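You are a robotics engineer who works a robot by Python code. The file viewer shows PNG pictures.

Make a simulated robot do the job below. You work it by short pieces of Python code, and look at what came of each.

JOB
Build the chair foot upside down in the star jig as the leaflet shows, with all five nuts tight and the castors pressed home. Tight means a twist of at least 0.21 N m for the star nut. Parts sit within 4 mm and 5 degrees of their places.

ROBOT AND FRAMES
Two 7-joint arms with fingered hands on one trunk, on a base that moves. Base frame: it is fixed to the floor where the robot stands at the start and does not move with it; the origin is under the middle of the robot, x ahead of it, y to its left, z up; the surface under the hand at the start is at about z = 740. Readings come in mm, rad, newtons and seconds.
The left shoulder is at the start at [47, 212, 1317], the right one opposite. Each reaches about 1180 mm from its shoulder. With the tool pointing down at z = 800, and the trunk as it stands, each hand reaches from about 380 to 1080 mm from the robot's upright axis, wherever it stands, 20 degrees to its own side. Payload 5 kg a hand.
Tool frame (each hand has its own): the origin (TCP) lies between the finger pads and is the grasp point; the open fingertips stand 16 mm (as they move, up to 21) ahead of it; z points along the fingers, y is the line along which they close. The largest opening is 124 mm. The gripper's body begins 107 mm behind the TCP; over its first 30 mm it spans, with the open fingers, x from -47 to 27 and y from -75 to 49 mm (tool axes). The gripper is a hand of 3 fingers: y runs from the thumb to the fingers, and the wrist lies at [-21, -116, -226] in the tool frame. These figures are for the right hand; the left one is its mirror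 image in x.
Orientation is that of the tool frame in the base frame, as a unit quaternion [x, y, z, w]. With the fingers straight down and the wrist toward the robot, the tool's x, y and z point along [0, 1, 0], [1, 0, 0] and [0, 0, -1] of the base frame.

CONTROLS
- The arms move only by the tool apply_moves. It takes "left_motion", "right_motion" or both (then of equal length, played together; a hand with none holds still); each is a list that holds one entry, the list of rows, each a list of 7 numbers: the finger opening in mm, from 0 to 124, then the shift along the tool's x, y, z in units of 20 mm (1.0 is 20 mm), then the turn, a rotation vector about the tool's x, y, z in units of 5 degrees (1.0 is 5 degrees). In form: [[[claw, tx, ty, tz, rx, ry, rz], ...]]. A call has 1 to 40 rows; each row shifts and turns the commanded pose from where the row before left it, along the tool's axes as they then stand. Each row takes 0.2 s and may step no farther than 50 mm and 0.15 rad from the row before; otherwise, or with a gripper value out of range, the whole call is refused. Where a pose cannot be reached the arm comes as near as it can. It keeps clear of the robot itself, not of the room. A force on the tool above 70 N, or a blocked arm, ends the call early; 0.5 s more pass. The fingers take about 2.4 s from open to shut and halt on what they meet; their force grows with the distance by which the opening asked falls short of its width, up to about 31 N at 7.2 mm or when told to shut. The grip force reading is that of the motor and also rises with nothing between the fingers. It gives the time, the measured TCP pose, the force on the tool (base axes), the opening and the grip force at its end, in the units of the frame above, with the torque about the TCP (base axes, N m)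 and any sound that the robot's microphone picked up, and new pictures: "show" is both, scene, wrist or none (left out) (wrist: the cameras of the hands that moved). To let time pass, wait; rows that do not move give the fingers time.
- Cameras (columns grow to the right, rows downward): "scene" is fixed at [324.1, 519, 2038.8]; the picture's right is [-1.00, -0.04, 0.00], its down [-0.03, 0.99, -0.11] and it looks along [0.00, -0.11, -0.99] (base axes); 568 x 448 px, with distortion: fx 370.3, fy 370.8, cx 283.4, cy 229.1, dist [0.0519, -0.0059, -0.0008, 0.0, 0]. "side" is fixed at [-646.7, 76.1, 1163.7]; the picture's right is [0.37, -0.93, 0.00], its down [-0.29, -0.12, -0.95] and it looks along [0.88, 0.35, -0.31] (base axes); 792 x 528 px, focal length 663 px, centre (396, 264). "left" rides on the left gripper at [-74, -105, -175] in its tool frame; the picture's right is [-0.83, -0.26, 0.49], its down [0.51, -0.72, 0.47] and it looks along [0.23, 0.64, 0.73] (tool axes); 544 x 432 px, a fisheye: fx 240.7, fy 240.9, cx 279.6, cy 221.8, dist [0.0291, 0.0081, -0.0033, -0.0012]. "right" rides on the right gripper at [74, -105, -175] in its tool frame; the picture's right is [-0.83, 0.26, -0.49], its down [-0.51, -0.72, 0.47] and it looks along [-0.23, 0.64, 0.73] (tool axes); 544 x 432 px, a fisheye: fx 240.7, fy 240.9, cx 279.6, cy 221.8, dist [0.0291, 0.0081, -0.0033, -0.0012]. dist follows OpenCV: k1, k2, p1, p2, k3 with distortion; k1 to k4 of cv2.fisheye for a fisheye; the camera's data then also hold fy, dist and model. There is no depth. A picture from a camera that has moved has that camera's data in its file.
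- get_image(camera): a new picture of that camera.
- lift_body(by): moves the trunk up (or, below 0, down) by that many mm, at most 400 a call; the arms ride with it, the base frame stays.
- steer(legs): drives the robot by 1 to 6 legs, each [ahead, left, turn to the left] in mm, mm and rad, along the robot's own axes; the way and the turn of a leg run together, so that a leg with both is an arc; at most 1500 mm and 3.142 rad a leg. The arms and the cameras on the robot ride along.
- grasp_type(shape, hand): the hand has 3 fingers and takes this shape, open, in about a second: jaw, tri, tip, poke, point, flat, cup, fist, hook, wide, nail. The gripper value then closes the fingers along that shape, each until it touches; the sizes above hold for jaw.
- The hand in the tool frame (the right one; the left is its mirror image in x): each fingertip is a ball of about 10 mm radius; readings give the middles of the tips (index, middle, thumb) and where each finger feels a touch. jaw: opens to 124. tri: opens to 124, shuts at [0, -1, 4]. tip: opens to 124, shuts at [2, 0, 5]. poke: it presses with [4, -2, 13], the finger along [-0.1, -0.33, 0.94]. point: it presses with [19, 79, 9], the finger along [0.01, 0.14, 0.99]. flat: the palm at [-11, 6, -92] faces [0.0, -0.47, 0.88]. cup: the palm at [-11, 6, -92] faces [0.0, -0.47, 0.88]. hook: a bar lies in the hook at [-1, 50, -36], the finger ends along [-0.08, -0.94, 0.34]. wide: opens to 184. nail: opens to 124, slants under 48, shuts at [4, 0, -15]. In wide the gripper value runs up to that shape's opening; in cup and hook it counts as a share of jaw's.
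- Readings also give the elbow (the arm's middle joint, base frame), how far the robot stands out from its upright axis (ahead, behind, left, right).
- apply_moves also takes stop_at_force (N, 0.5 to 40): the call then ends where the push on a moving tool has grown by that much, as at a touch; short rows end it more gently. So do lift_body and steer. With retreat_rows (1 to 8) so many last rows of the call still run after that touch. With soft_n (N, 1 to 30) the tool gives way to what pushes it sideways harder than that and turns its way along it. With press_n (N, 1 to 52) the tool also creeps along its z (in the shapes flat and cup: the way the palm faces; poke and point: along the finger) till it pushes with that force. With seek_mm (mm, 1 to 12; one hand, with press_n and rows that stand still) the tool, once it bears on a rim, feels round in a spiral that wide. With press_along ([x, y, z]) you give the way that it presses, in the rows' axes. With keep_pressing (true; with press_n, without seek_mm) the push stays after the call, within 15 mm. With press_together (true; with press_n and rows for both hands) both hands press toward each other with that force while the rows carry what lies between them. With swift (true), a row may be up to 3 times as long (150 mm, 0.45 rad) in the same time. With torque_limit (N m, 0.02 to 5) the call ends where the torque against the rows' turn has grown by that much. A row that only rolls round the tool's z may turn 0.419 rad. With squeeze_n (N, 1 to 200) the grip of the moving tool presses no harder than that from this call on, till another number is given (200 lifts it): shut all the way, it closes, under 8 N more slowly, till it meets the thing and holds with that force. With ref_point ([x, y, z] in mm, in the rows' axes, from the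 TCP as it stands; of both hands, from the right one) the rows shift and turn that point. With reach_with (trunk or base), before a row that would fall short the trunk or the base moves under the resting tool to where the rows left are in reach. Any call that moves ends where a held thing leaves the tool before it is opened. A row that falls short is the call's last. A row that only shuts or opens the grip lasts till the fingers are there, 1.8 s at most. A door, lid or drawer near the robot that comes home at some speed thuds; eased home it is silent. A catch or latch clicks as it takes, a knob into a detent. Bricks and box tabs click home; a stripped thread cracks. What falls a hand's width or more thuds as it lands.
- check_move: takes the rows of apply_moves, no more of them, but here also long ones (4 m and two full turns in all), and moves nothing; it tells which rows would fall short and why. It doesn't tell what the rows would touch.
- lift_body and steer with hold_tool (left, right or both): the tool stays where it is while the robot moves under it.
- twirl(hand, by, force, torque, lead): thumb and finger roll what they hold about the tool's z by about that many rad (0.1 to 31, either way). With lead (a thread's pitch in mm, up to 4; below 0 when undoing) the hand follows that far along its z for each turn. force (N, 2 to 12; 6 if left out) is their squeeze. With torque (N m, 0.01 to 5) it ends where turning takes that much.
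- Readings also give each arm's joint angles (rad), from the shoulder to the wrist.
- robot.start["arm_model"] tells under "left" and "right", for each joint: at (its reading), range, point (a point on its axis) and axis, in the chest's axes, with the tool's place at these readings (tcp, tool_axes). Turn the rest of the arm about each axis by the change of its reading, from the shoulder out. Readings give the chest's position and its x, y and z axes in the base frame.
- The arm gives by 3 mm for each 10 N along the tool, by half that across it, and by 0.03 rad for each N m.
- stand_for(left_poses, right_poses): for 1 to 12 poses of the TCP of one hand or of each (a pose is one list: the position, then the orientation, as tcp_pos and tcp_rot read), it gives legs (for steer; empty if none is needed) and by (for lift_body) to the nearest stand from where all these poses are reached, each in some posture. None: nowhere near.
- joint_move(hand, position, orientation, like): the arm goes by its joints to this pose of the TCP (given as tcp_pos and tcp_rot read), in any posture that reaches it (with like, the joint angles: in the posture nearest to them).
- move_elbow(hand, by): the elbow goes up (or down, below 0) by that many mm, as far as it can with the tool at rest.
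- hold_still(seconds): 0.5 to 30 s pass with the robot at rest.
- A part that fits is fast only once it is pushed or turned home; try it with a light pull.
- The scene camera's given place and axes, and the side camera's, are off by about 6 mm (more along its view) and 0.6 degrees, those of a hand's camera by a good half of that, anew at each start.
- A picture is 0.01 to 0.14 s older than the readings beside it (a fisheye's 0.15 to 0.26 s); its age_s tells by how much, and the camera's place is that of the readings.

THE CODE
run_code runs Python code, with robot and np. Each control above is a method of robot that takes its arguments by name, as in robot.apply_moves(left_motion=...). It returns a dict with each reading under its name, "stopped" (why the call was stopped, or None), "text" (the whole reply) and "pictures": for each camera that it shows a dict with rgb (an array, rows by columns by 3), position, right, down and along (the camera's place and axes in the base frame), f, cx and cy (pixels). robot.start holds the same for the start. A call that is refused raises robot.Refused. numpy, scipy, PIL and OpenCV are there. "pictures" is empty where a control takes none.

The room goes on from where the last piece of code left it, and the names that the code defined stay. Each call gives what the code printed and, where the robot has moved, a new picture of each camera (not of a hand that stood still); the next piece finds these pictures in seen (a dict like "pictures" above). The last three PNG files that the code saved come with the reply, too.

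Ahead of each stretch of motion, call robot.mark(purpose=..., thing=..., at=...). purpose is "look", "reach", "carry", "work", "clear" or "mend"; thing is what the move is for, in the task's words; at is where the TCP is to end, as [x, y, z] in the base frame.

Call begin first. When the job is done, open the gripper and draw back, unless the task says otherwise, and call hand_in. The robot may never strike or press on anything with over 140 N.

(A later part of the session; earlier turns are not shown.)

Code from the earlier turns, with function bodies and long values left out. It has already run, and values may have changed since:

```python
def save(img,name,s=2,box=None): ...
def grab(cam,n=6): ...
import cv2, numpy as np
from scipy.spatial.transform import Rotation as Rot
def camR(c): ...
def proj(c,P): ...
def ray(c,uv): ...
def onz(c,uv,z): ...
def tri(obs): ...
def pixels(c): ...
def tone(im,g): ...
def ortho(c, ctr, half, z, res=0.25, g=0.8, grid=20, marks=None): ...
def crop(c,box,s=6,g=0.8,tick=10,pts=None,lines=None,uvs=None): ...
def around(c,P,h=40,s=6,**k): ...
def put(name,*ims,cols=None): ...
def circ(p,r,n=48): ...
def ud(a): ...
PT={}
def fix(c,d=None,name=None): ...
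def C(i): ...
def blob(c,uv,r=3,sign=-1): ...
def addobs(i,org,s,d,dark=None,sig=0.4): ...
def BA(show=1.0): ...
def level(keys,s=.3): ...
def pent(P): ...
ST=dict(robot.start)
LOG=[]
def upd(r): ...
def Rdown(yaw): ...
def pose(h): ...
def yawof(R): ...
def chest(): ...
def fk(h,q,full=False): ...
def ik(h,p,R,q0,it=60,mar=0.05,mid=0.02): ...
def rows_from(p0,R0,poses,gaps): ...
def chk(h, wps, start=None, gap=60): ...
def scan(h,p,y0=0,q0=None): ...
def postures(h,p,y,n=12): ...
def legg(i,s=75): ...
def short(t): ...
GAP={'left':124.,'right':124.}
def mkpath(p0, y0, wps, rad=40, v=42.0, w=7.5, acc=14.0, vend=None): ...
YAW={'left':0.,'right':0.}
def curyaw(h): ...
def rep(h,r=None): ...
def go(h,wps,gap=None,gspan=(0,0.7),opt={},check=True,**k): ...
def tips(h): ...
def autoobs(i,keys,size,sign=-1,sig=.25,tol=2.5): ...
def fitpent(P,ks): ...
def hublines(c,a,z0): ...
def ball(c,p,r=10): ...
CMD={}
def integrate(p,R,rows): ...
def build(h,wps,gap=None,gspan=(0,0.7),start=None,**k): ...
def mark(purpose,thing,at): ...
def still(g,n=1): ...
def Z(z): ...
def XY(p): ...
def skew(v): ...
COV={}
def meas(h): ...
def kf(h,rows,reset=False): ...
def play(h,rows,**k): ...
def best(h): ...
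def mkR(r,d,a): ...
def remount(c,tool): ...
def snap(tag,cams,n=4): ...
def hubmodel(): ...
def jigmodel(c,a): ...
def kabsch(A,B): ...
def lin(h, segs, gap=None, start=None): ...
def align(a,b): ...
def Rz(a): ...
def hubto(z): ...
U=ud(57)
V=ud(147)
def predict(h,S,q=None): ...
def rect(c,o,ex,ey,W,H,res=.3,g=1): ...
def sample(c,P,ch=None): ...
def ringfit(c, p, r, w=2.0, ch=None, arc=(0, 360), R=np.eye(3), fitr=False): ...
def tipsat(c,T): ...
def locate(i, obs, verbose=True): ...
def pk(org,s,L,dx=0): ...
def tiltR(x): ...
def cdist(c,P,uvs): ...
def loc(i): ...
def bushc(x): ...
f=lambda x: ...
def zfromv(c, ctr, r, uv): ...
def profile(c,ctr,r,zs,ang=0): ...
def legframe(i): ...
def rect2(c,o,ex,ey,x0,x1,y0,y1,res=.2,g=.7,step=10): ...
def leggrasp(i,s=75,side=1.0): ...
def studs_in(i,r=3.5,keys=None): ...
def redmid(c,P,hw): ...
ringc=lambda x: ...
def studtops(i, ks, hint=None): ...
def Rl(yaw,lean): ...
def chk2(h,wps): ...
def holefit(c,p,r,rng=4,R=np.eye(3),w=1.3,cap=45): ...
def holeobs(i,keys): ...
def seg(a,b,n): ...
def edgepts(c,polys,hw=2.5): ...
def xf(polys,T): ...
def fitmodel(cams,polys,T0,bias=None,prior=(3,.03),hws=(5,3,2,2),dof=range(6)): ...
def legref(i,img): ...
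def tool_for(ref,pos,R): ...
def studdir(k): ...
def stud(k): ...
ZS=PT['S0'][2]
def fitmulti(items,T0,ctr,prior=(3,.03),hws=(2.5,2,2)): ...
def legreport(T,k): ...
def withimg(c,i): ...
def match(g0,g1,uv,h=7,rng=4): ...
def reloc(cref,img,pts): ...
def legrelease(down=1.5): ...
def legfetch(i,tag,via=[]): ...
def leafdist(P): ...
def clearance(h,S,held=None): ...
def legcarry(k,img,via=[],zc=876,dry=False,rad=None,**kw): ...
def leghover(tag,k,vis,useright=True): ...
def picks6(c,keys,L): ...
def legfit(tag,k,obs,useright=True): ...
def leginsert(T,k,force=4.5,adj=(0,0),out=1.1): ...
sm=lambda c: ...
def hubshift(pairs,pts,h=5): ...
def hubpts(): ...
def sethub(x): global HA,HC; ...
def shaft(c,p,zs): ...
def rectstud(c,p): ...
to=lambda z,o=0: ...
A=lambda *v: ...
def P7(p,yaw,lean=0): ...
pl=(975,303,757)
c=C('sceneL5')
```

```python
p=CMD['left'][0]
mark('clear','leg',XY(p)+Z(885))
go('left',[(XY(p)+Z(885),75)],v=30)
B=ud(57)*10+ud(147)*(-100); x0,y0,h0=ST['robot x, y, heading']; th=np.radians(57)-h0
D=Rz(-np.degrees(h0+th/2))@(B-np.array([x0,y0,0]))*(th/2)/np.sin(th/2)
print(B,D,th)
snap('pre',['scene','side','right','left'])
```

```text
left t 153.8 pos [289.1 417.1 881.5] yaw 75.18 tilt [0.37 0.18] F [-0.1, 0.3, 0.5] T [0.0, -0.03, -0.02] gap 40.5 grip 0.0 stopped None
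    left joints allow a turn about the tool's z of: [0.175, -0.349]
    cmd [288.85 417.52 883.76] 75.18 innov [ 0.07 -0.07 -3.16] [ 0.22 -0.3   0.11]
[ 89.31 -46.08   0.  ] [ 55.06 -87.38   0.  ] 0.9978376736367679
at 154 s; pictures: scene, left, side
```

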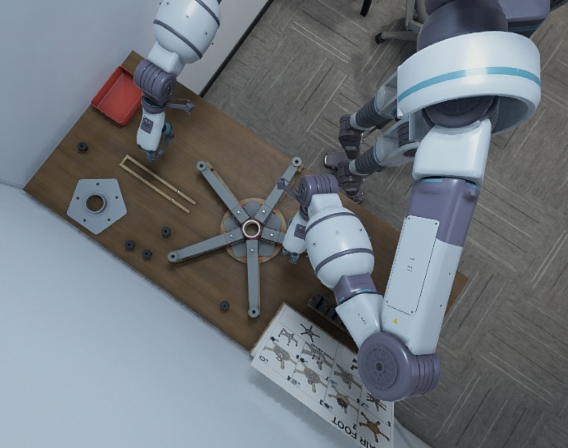

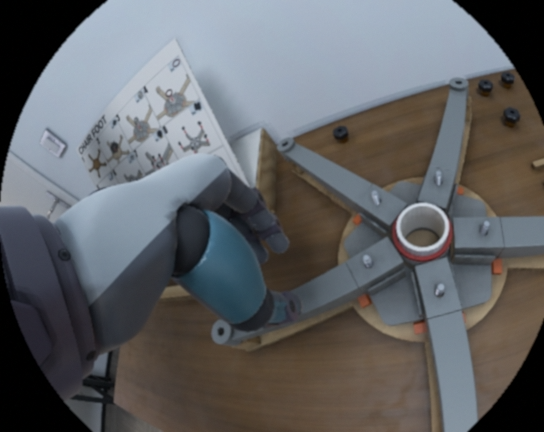

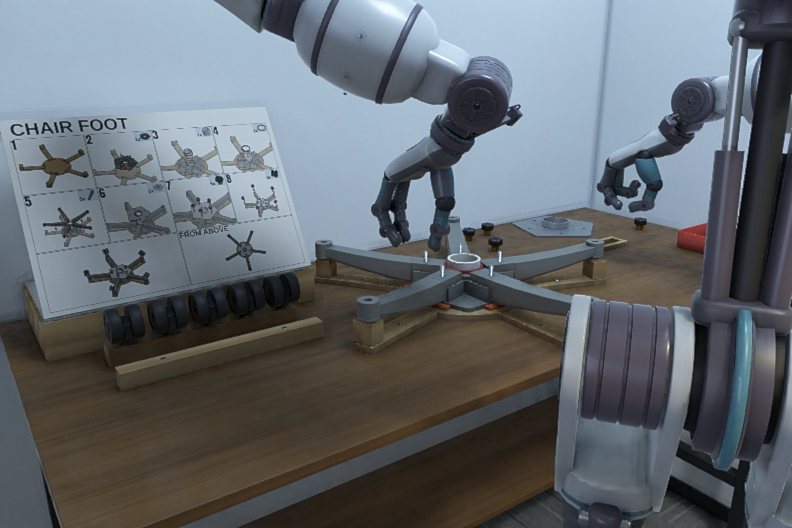

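```python
print(ST['left_elbow'])
mark('reach','plate',CMD['right'][0])
r=upd(robot.steer(legs=[[float(D[0]),float(D[1]),float(th)]],hold_tool='right'))
print(r['text'])
```

```text
[101.7, 681.6, 1309.6]
t: 162.2
left_tcp_pos: [-106.3, 420.7, 883.4]
left_tcp_rot: [-0.358, 0.934, 0.003, 0.001]
left_wrist_force: [-0.1, 0.5, 0.2]
left_torque: [-0.03, -0.01, -0.04]
left_finger_gap: 40.5
left_grip_force: 0.0
left_shape: jaw
left_fingertips: [[-8.4, 29.8, 5.0], [15.7, 30.4, 4.6], [0.2, -32.1, 3.6]]
left_joint angles: [1.23, 1.407, -1.972, 2.485, 0.44, -1.716, 2.634]
left_elbow: [-425.0, 404.4, 1309.7]
right_tcp_pos: [720.8, 126.3, 851.6]
right_tcp_rot: [0.28, 0.96, 0.002, 0.001]
right_wrist_force: [0.1, 0.5, 0.2]
right_torque: [-0.02, 0.03, -0.03]
right_finger_gap: 13.3
right_grip_force: 0.1
right_shape: nail
right_fingertips: [[5.2, 16.9, -14.3], [-12.3, -5.3, -55.8], [2.7, -17.1, -16.0]]
right_joint angles: [0.77, 1.449, -1.288, 2.065, 0.431, -0.658, 1.182]
right_elbow: [695.7, -362.7, 1305.3]
trunk travel left (down, up): [-558.0, 5.0]
robot x, y, heading: [88.0, -50.1, 0.996]
stands out: [564.0, 260.0, 760.0, 764.0]
chest position: [79.5, -61.2, 1377.3]
chest axes: [[0.5398, 0.8299, -0.1407], [-0.8383, 0.5452, -0.0001], [0.0767, 0.118, 0.99]]
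at 162 s; pictures: scene, right, left, side
```

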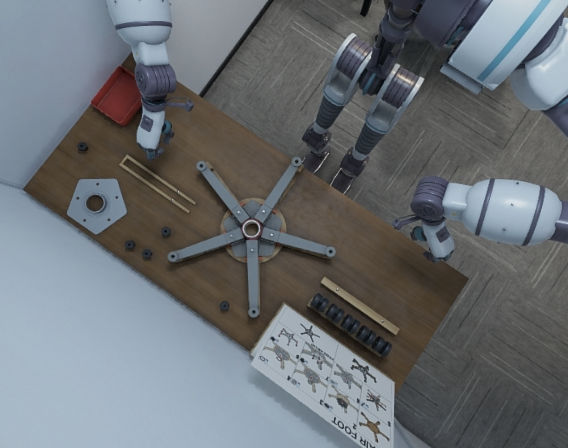

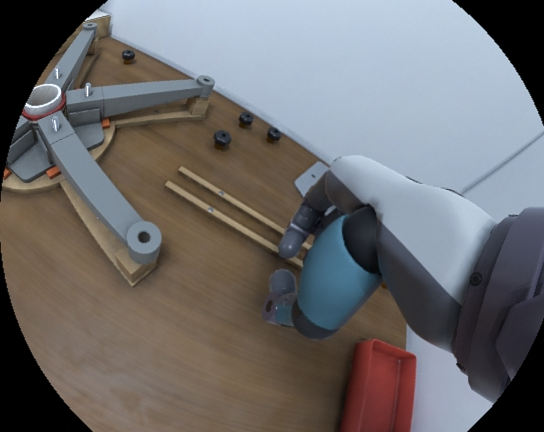

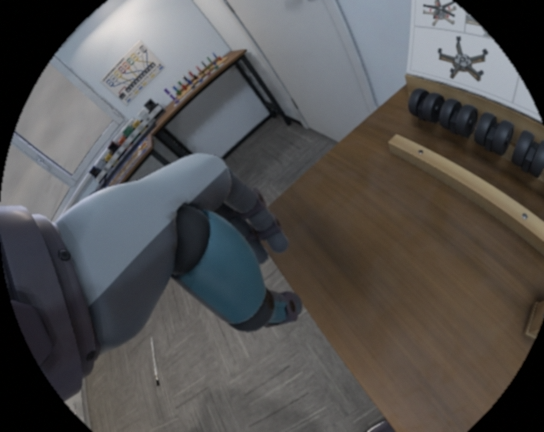

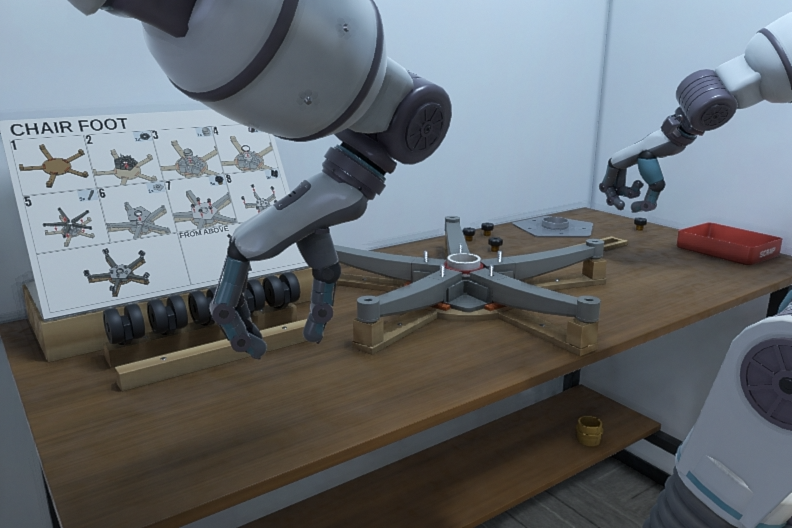

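```python
for h in ['left','right']:
    CMD[h]=meas(h); COV[h]=np.diag([1.]*3+[.002**2]*3); print(h,pose(h)[0],fk(h,ST[h+'_joint angles'])[0])
YAW['left']=132.; print(curyaw('left'),curyaw('right'))
snap('T',['scene','side','right','left'])
pts=[stud(k)[0]+Z(ZS) for k in ['S0','S1','S2','S3','S4']]
ends=[stud(k)[0]+ud(stud(k)[1])*200.5+Z(813) for k in ['S0','S1','S2','S3','S4']]
nuts=[PT['N%d'%i] for i in range(5)]
put('a.png',crop(C('rightT'),(0,10,340,290),4,pts=pts+ends+nuts,tick=20))
put('b.png',crop(C('sideT'),(330,200,630,360),5,pts=pts+ends+nuts,tick=20))
put('c.png',crop(C('sceneT'),(60,130,350,330),5,pts=pts+ends+nuts,tick=20))
```

```text
left [-106.3  420.7  883.4] [-106.12  419.26  882.21]
right [720.8 126.3 851.6] [720.18 124.93 852.19]
131.94398290288527 57.479691424419954
at 162 s; pictures: a.png, b.png, c.png
```

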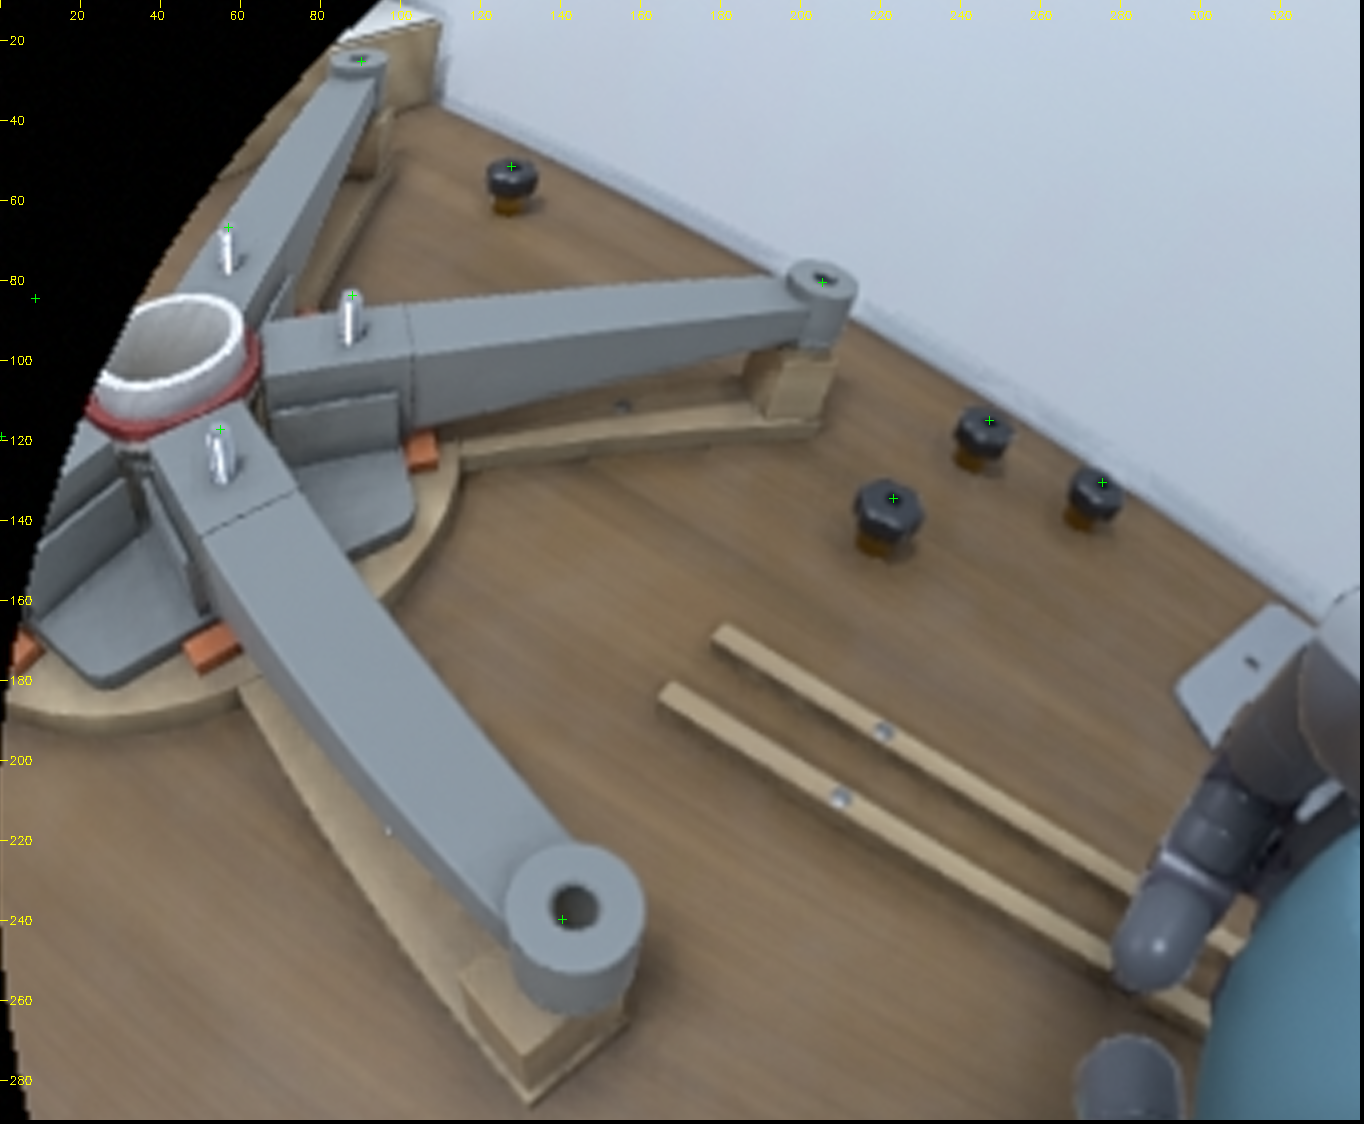

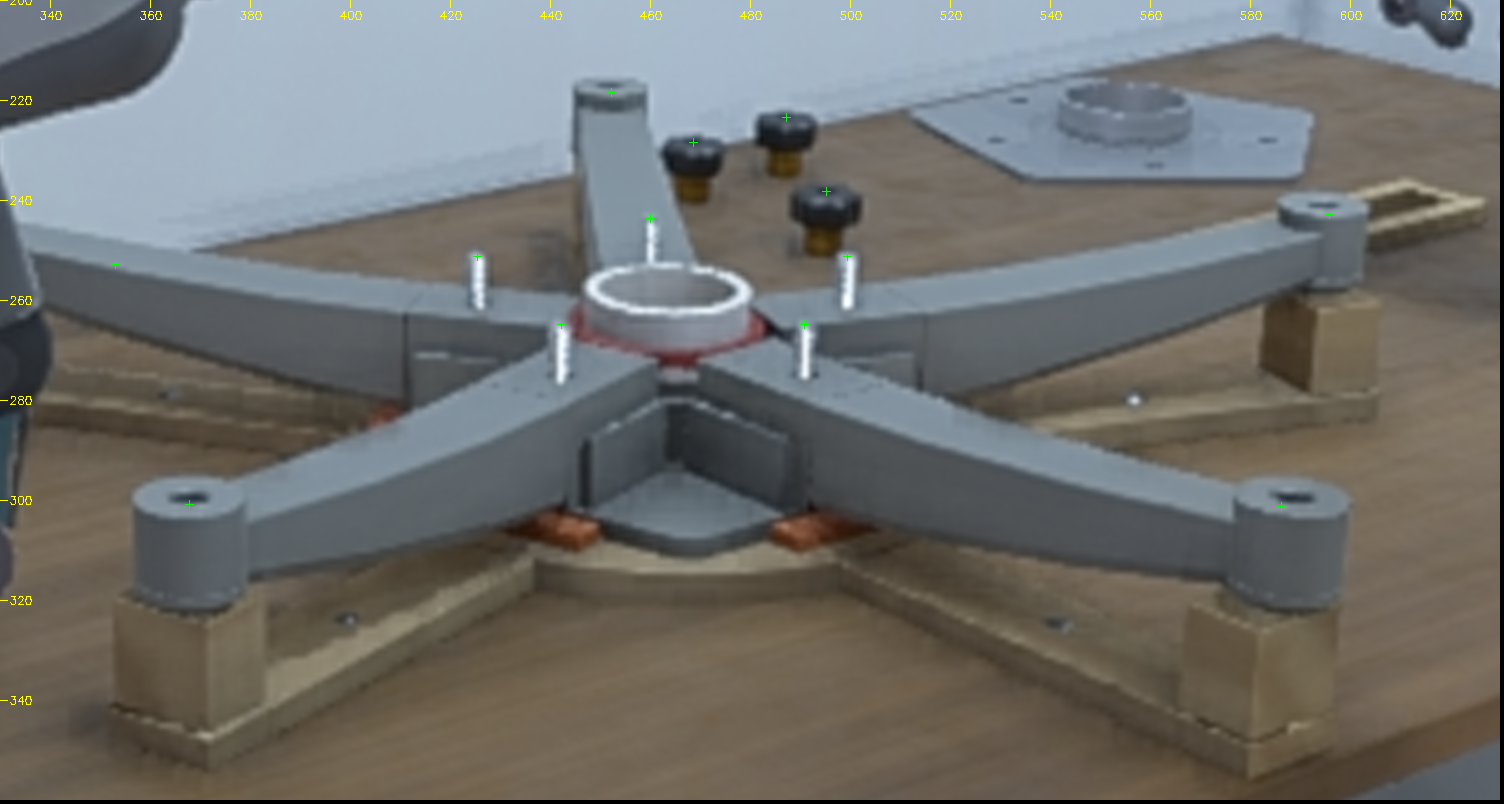

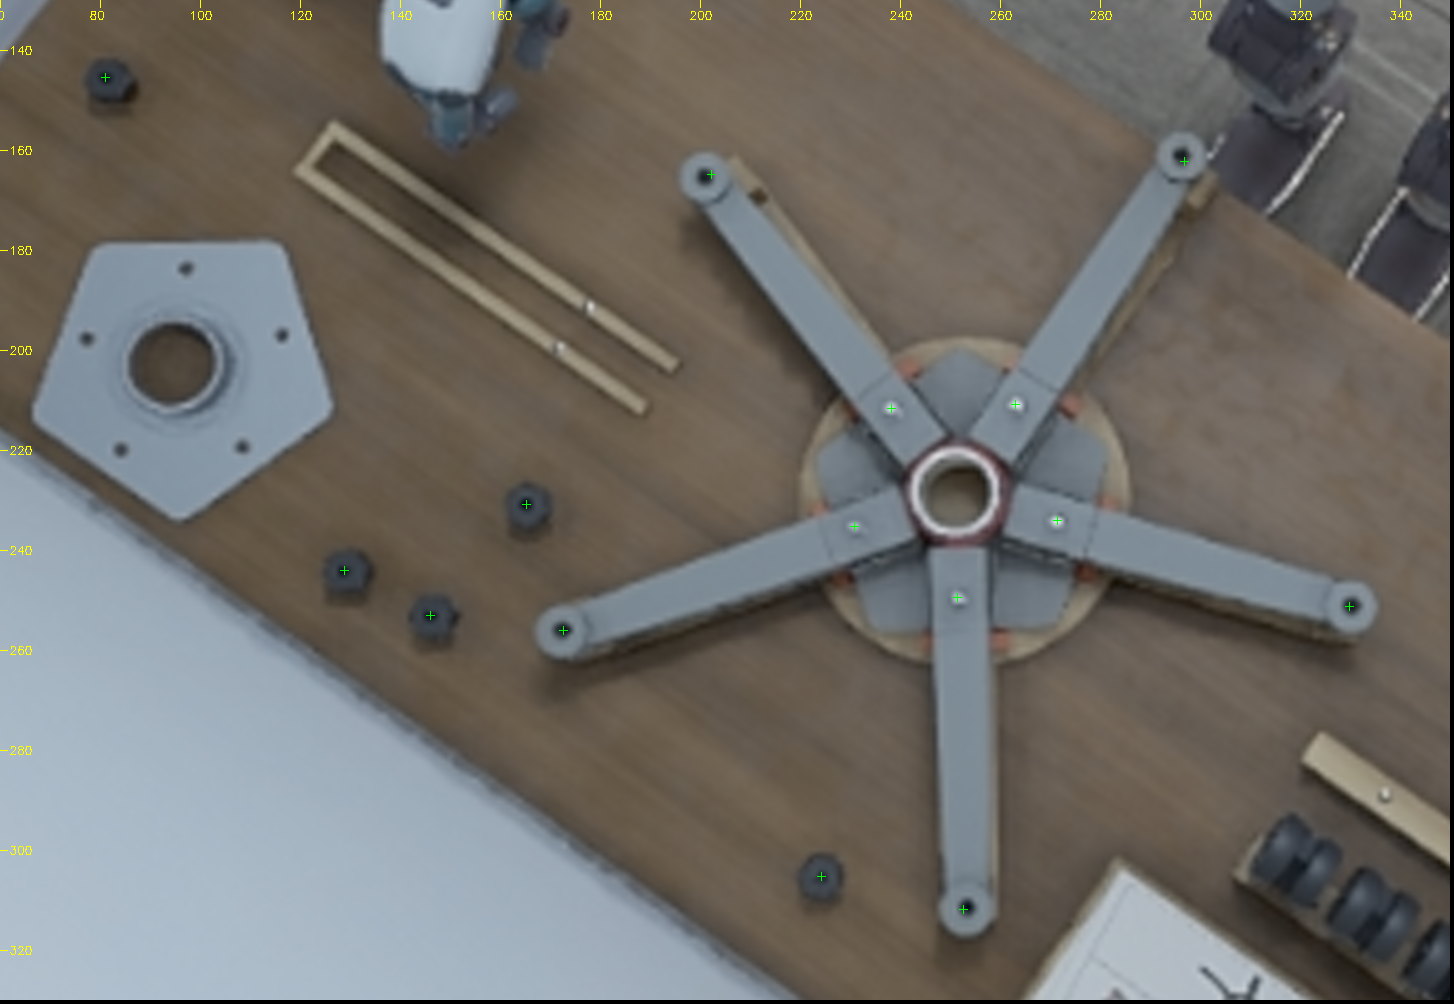

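```python
cs=C('sideT'); cc=C('sceneT'); cr=C('rightT'); cl=C('leftpre'); csp=C('sidepre')
END={}
for k in ['S0','S1','S2','S3','S4']:
    sp,a=stud(k); p0=sp+ud(a)*200.5+Z(815); obs=[]
    for c in [cc,csp if k=='S0' else cs,cr,cl]:
        uv=proj(c,p0)
        if not(8<uv[0]<c['rgb'].shape[1]-8 and 8<uv[1]<c['rgb'].shape[0]-8): continue
        q,s=holefit(c,p0,5.5,rng=6,w=2 if c['cam'] in('scene','side') else 1.5)
        if s>3: obs.append((c,proj(c,q))); print('   ',k,c['cam'],Rz(a).T@(q-p0),round(s,1))
    p,res=tri(obs); END[k]=p; print(k,p,'along/across',Rz(a).T@(p-p0),res)
```

```text
S0 scene [-1.29  2.27  0.  ] 7.9
    S0 side [0.32 0.07 0.  ] 6.5
    S0 right [-1.62  1.62  0.  ] 6.0
    S0 left [0.91 3.79 0.  ] 5.7
S0 [410.46 650.03 815.4 ] along/across [-0.78  2.69  0.4 ] [array([0.1, 0.2]), array([-0. ,  0.2]), array([-0.3, -0.3]), array([ 0.8, -0.3])]
    S1 scene [ 0.34 -0.04  0.  ] 7.8
    S1 side [4.09 0.9  0.  ] 5.8
    S1 right [ 0.04 -0.95  0.  ] 6.9
    S1 left [1.14 0.5  0.  ] 6.1
S1 [682.01 481.17 815.19] along/across [0.59 0.38 0.19] [array([-0.1,  0.1]), array([0.4, 0.3]), array([ 0. , -0.5]), array([0. , 0.1])]
    S2 scene [0.9  4.32 0.  ] 7.9
    S2 side [1.31 5.73 0.  ] 6.3
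    S2 right [0.07 3.52 0.  ] 9.5
S2 [605.78 174.83 815.56] along/across [0.34 3.92 0.56] [array([0.2, 0. ]), array([0.1, 0. ]), array([ 0.5, -0.3])]
    S3 scene [1.68 4.11 0.  ] 7.8
    S3 side [0.89 4.15 0.  ] 7.5
S3 [287.71 149.35 815.27] along/across [1.4  3.89 0.27] [array([0. , 0.1]), array([ 0.2, -0. ])]
    S4 scene [0.69 0.77 0.  ] 8.1
    S4 side [-0.04  0.17  0.  ] 7.8
    S4 left [4.52 0.74 0.  ] 7.1
S4 [166.16 447.42 816.42] along/across [1.67 1.31 1.42] [array([ 0.4, -0.1]), array([-0.1, -0.4]), array([ 0.9, -0.4])]
at 162 s; pictures: none, as the robot has not moved
```

```python
PC=np.mean([PT['P'+k] for k in 'abcde'],0); print(PC,[round(np.degrees(np.arctan2(*(PT['P'+k]-PC)[1::-1])),2) for k in 'abcde'],[round(np.linalg.norm(PT['P'+k]-PC),2) for k in 'abcde'])
tgt=XY(PC)+Rdown(21.1)@[2,0,0]
rows,S=build('right',[(tgt+Z(850)-ud(30)*40,25),(tgt+Z(790),21.1)],gap=88)
print([np.round([p[1]@U,p[1]@V,p[1][2]]).tolist() for p in predict('right',S)])
print(robot.check_move(right_motion=[rows])['text'])
mark('reach','plate',tgt+Z(757))
r=upd(robot.grasp_type(shape='jaw',hand='right')); GAP['right']=124.; kf('right',[]); print(ST['right_fingertips'],ST['right_finger_gap'])
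go('right',[(tgt+Z(850)-ud(30)*40,25),(tgt+Z(790),21.1)],gap=88)
print(ST['right_elbow'],ST['stands out'])
snap('P1',['right'])
c=C('rightP1')
put('a.png',crop(c,(120,130,400,400),4,pts=[PT['P'+k] for k in 'abcde'],lines=[circ(XY(PC)+Z(756),33),circ(XY(PC)+Z(741.4),33)],tick=20))
```

```text
[975.79 304.68 741.36] [np.float64(-86.67), np.float64(-158.64), np.float64(129.16), np.float64(57.39), np.float64(-14.91)] [np.float64(70.05), np.float64(69.98), np.float64(70.17), np.float64(70.07), np.float64(70.01)]
[[78.0, -781.0, 1301.0], [88.0, -778.0, 1292.0], [104.0, -772.0, 1278.0], [123.0, -765.0, 1262.0], [144.0, -755.0, 1247.0], [167.0, -743.0, 1232.0], [192.0, -728.0, 1219.0], [218.0, -710.0, 1205.0], [243.0, -689.0, 1190.0], [258.0, -673.0, 1178.0], [267.0, -663.0, 1171.0], [270.0, -659.0, 1168.0]]
every row is in reach
right fingertips at the last pose, as now bent (base frame): [[989.0, 317.0, 803.0], [975.0, 293.0, 845.0], [957.0, 303.0, 805.0]]
[[8.3, 69.9, 3.9], [-16.6, 67.4, 4.9], [1.5, -69.6, 2.9]] 115.7
right t 166.1 pos [974.7 308.1 790.3] yaw 21.19 tilt [-0.22 -0.12] F [-0.4, 0.8, 0.0] T [-0.03, 0.02, 0.0] gap 87.9 grip 0.1 stopped None
    right joints allow a turn about the tool's z of: [1.396, -0.524]
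    cmd [974.74 307.49 789.88] 21.19 innov [-0.44  1.95  0.26] [-0.11  0.2   0.08]
[700.7, -131.3, 1171.8] [858.0, 260.0, 760.0, 656.0]
at 166 s; pictures: scene, right, side, a.png
```

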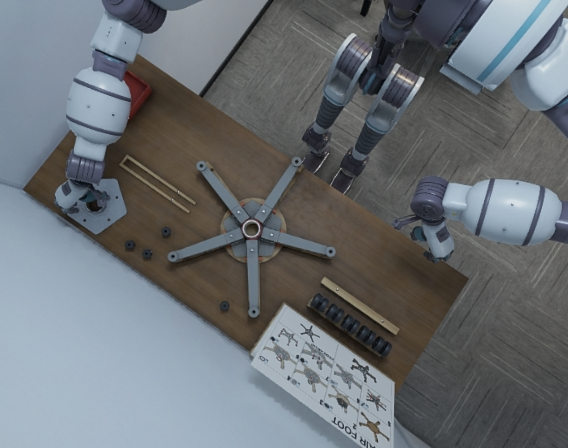

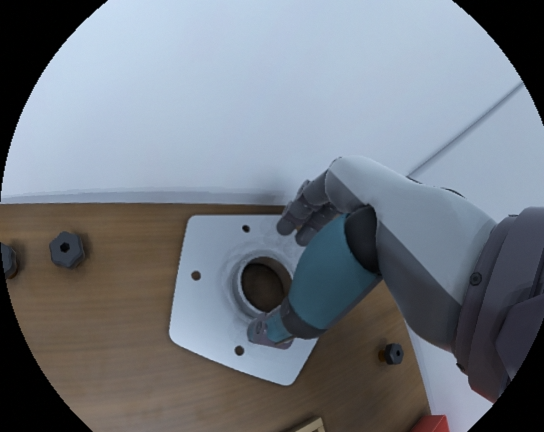

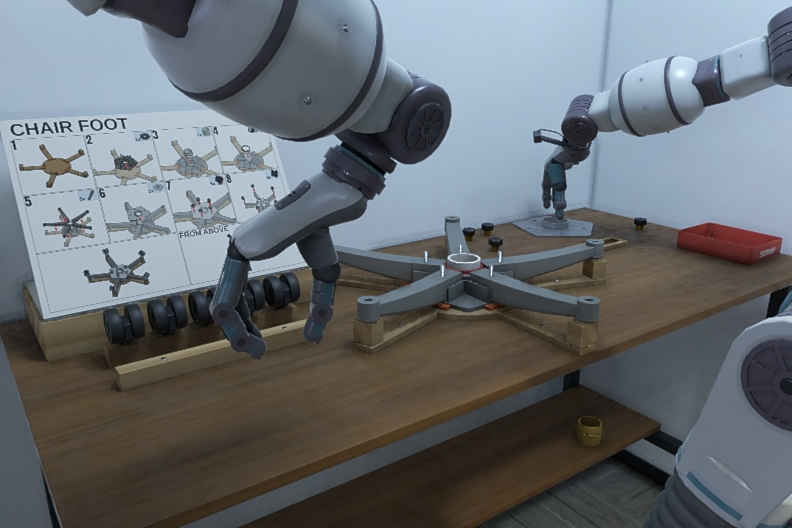

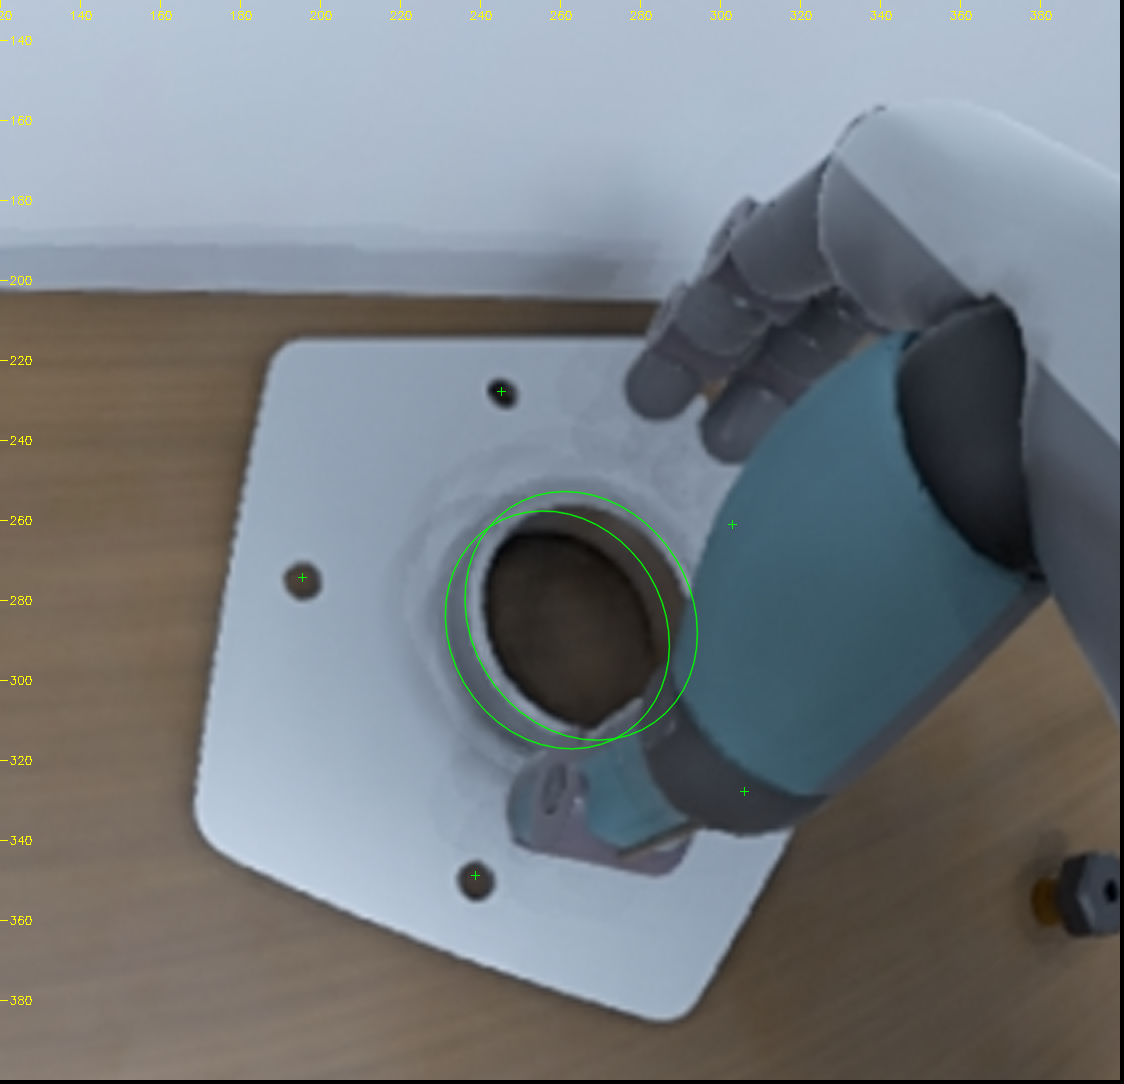

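```python
def arc(p,r,a0,a1,n): return np.array([np.array(p,float)+r*ud(a) for a in np.linspace(a0,a1,n)])
# plate frame: origin on top face, x toward hole 'd' (57.3 deg)
def platemodel(ap=88,rh=4.5,ro=33,ri=29.5,hc=14):
    M=[circ(70*ud(a),rh,20)[:-1] for a in (0,72,144)]
    for a,(s0,s1) in ((0,(-30,50)),(72,(-50,50)),(144,(-50,50))):
        M.append(np.array([ap*ud(a)+s*ud(a+90) for s in np.linspace(s0,s1,20)]))
    M.append(arc(Z(hc),ri,-20,150,24))
    return M
c=C('rightP1'); T0=(np.array([975.8,304.7,742.5]),Rz(57.2))
M=platemodel(); T=fitmodel([c],M[:3],T0,dof=[0,1,5]); print(T[0],np.degrees(Rot.from_matrix(T[1]).as_rotvec()))
for P in M:
    q,n,o,ok=edgepts(c,xf([P],T),4); print(np.round(o,1)[::2])
put('a.png',crop(c,(160,200,330,395),7,lines=xf(M,T)+[circ(T[0]+Z(14),33)],tick=20),crop(c,(0,215,110,290),7,tick=20,pts=[PT['N3'],PT['N2']]))
put('b.png',crop(C('sideT'),(500,200,610,245),12,lines=xf(M,T)+[circ(T[0]+Z(14),33),circ(T[0],33)]),crop(C('sideT'),(500,200,610,245),12),cols=1)
print(ST['right_fingertips'])
```

```text
fit n 60 med 0.14 d [-1.16 -0.85  0.  ] [0.   0.   0.08]
[974.68 303.88 742.5 ] [ 0.    0.   57.28]
[ 0.1  0.   0.2 -0.1 -0.1  0.2  0.  -0.1  0.4  0.1]
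[0.2 0.  0.4 0.1 0.1 0.1 0.2 0.2 0.4 0.4]
[0.1 0.4 0.4 0.1 0.4 0.5 0.2 0.1 0.1 0. ]
[0.2 0.2 0.2 0.2 0.1 0.1 0.1 0.1 0.  0. ]
[ 0.   0.   0.1  0.1 -0.2  0.1  0.   0.   0.2  0.1]
[0.1 0.1 0.2 0.1 0.4 0.6 0.2 0.4 0.4 0.2]
[ 1.   0.8  0.4  0.2 -0.5 -0.8 -0.5 -1.1 -0.9 -0.9 -0.9 -0.6]
[[9.0, 54.1, 4.9], [-16.1, 53.9, 5.5], [-0.6, -54.9, 3.5]]
at 166 s; pictures: a.png, b.png
```

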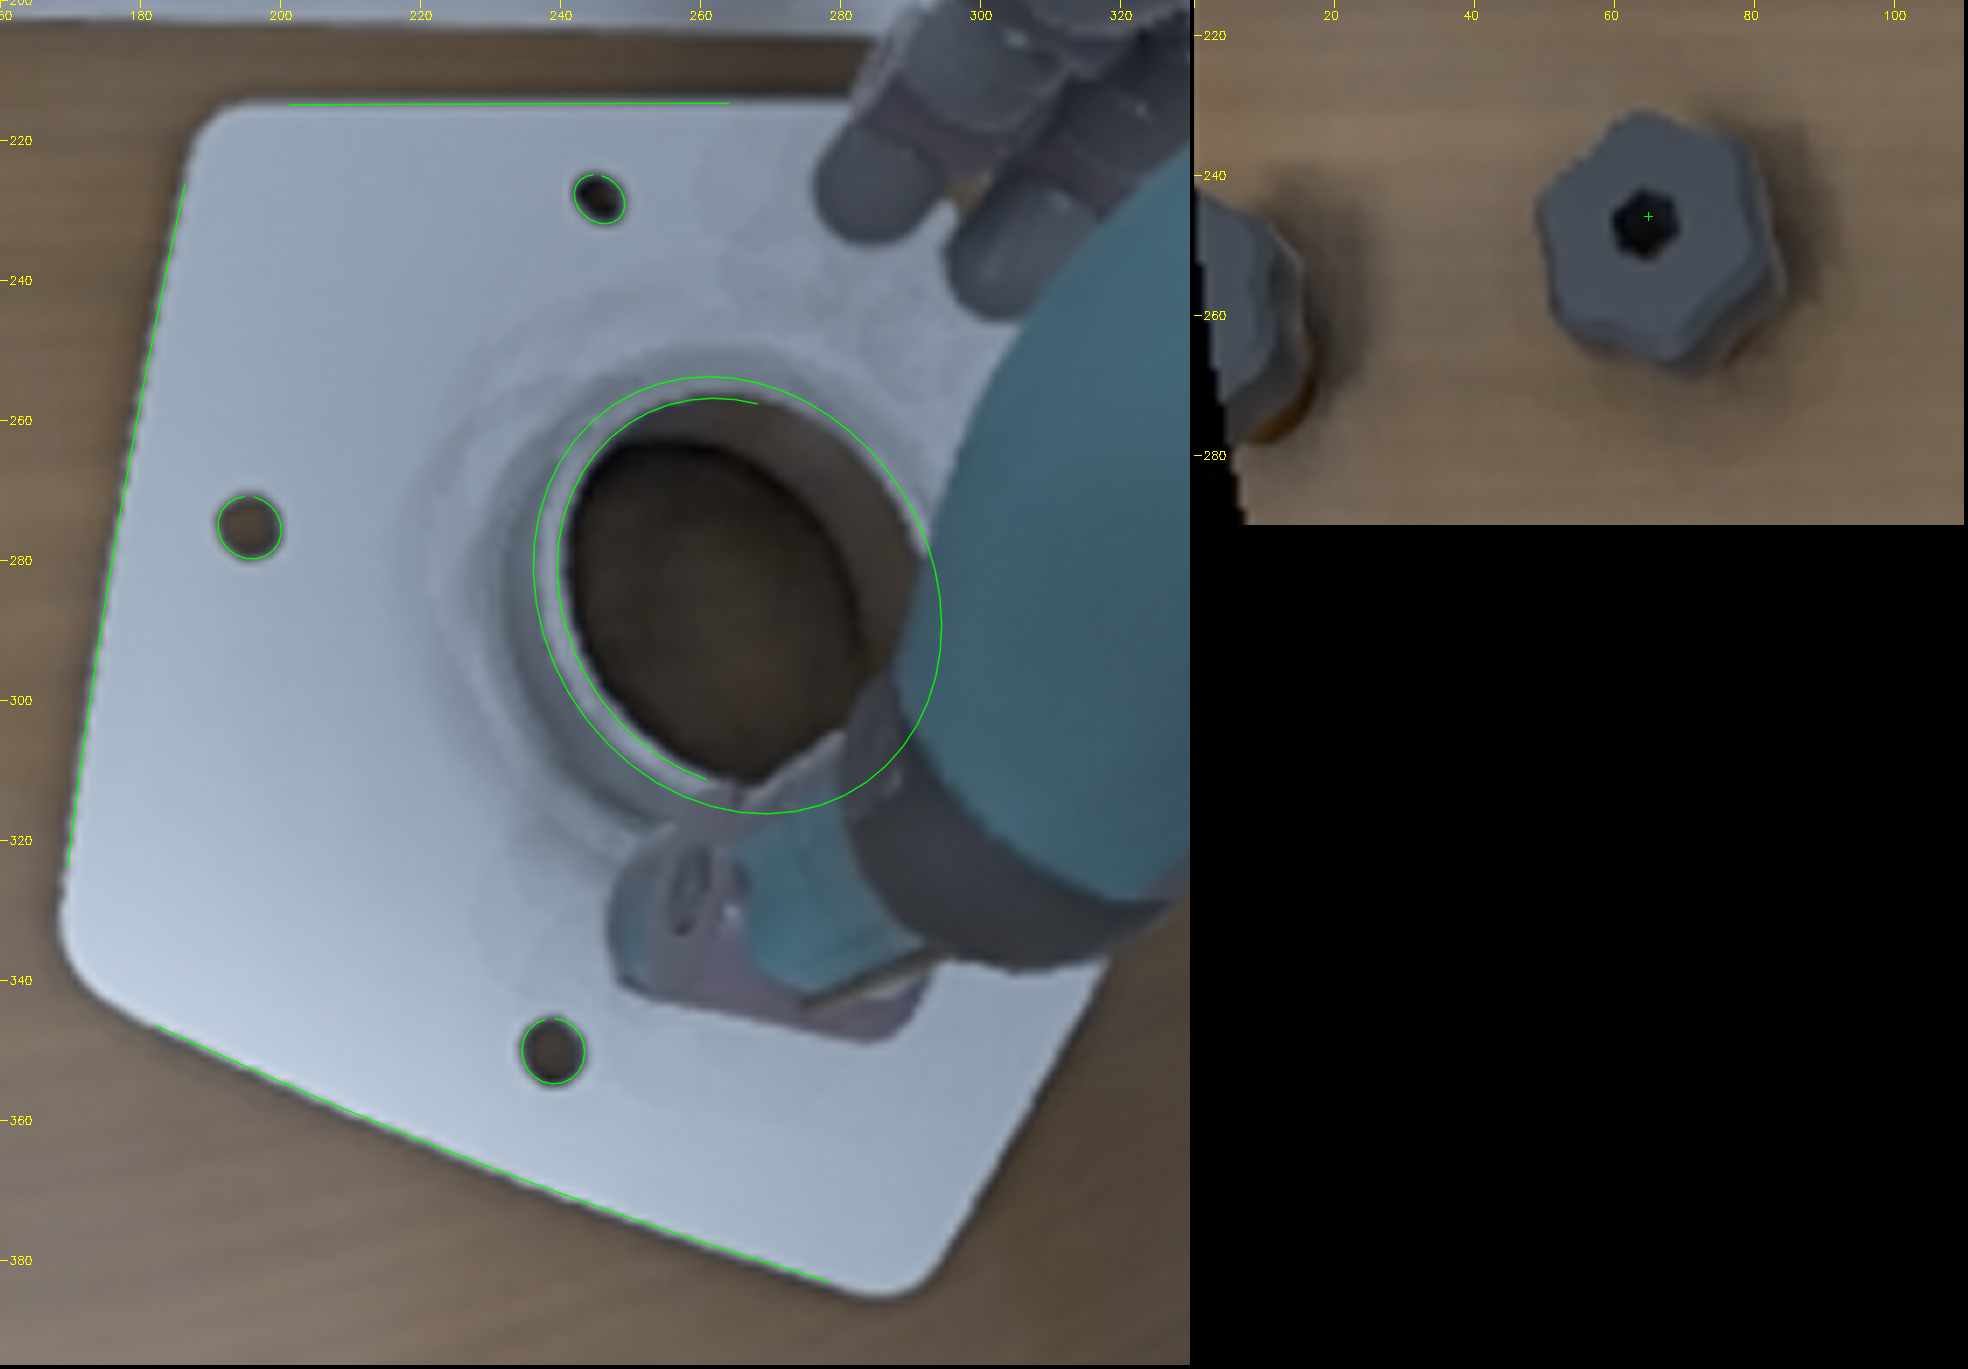

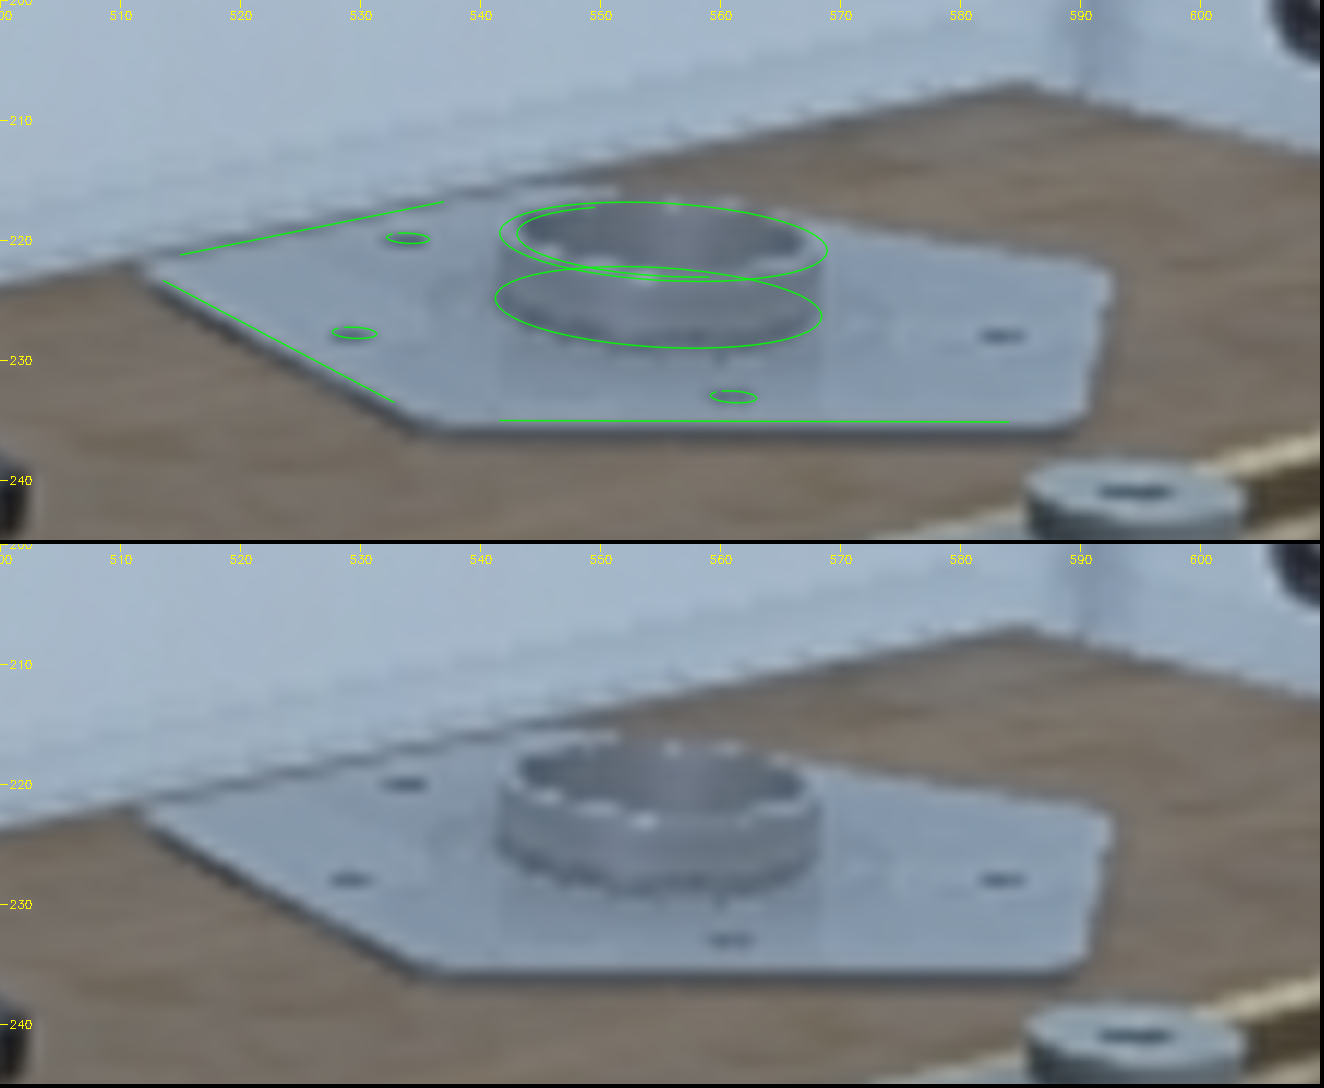

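```python
TP0=T; PM=platemodel(hc=15.3)
c=C('rightP1'); q,n,o,ok=edgepts(c,xf(PM,TP0),2); PB=(o,ok)
off=CMD['right'][0]-c['tool'][0]; print(off)
tgt=XY(TP0[0])+Rdown(21.3)@[2,0,0]+XY(off)
R_=Rdown(21.3)
rows=lin('right',[(tgt+Z(764),R_,2),(tgt+Z(755.5),R_,4)],gap=84)
play('right',rows,stop_at_force=2.5)
print(ST['right_fingertips'],meas('right')[0])
```

```text
[ 0.05 -0.5  -0.19]
right t 168.3 pos [974.6 304.  759.8] yaw 21.19 tilt [-0.06 -0.09] F [-0.3, 0.0, 0.0] T [0.0, -0.04, 0.03] gap 83.5 grip 0.1 stopped stopped in row 6 (right hand): the force on the tool changed by as much as was asked; the commanded pose now lies on the row's line, as far along as the tool got
    right_touch: [-, [-9.9, 52.9, 16.4], -] | right joints allow a turn about the tool's z of: [1.396, -0.524] | stopped in row 6 (right hand): the force on the tool changed by as much as was asked; the commanded pose now lies on the row's line, as far along as the tool got
    cmd [973.51 304.53 759.69] 21.19 innov [-0.5  -0.71  4.19] [-0.12  0.03 -0.1 ]
[[8.0, 50.7, 4.7], [-16.4, 52.8, 5.3], [-0.2, -51.9, 4.1]] [973.51 304.53 759.69]
at 168 s; pictures: scene, right, side
```

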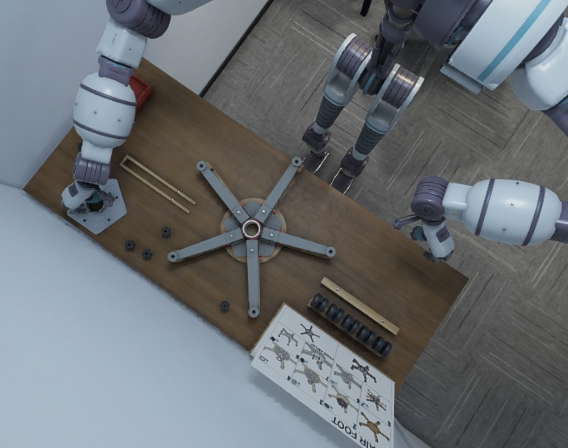

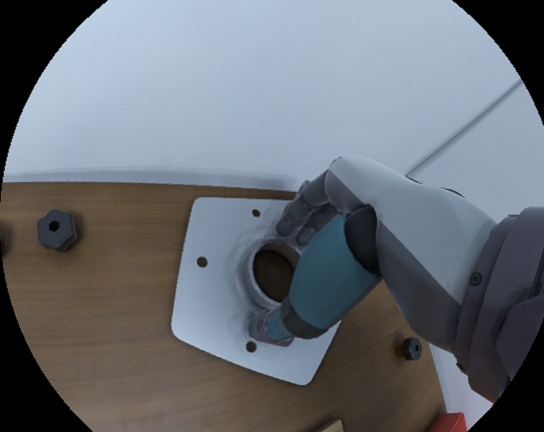

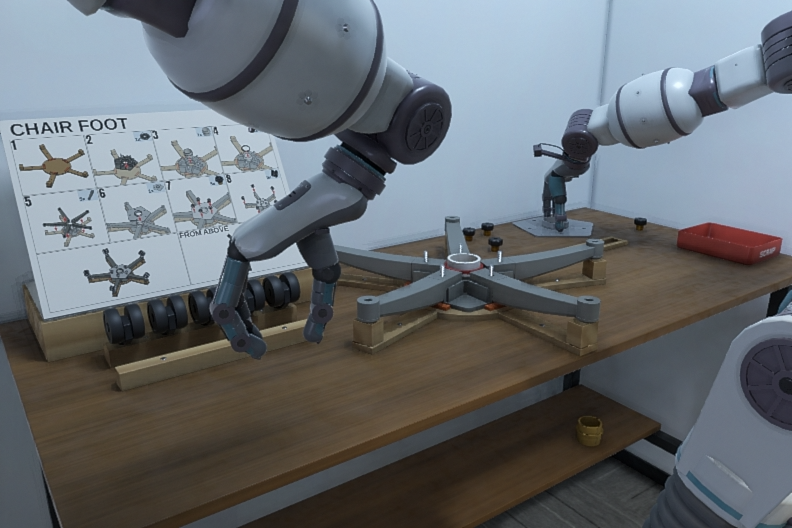

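```python
snap('P2',['right'])
T=fitmodel([C('rightP2')],PM,TP0,bias=PB); tp,tR=C('rightP2')['tool']; print('plate in tool',tR.T@(T[0]-tp))
play('right',still(50,1)+still(50,2),squeeze_n=15)
print(ST['right_fingertips'])
snap('P3',['right'])
T=fitmodel([C('rightP3')],PM,TP0,bias=PB); tp,tR=C('rightP3')['tool']; print('plate in tool',tR.T@(T[0]-tp))
put('a.png',crop(C('rightP3'),(160,180,360,395),5,lines=xf(PM,T),tick=20))
```

```text
fit n 143 med 0.12 d [-0.21 -0.37  1.22] [0.14 0.37 0.07]
plate in tool [-1.25  0.58 16.21]
right t 169.9 pos [975.1 303.6 759.9] yaw 21.10 tilt [ 0.09 -0.06] F [0.7, -1.0, 0.2] T [0.06, -0.11, -0.07] gap 55.8 grip 14.9 stopped None
    left_mean force: [-0.01, 0.06, -0.01] | right_mean force: [0.6, -0.07, 0.88] | right_touch: [[10.4, 32.9, 6.9], [-11.7, 30.3, 5.1], [0.9, -32.0, 3.7]] | right joints allow a turn about the tool's z of: [1.396, -0.524]
    cmd [973.95 304.38 760.12] 21.10 innov [ 0.85 -0.29  0.84] [ 0.09 -0.1  -0.19]
[[8.4, 38.3, 4.7], [-16.9, 37.1, 5.1], [1.1, -40.5, 2.7]]
fit n 142 med 0.13 d [-0.9  -0.73  1.2 ] [0.1  0.26 0.1 ]
plate in tool [-0.91 -0.72 16.8 ]
at 170 s; pictures: scene, right, side, a.png
```

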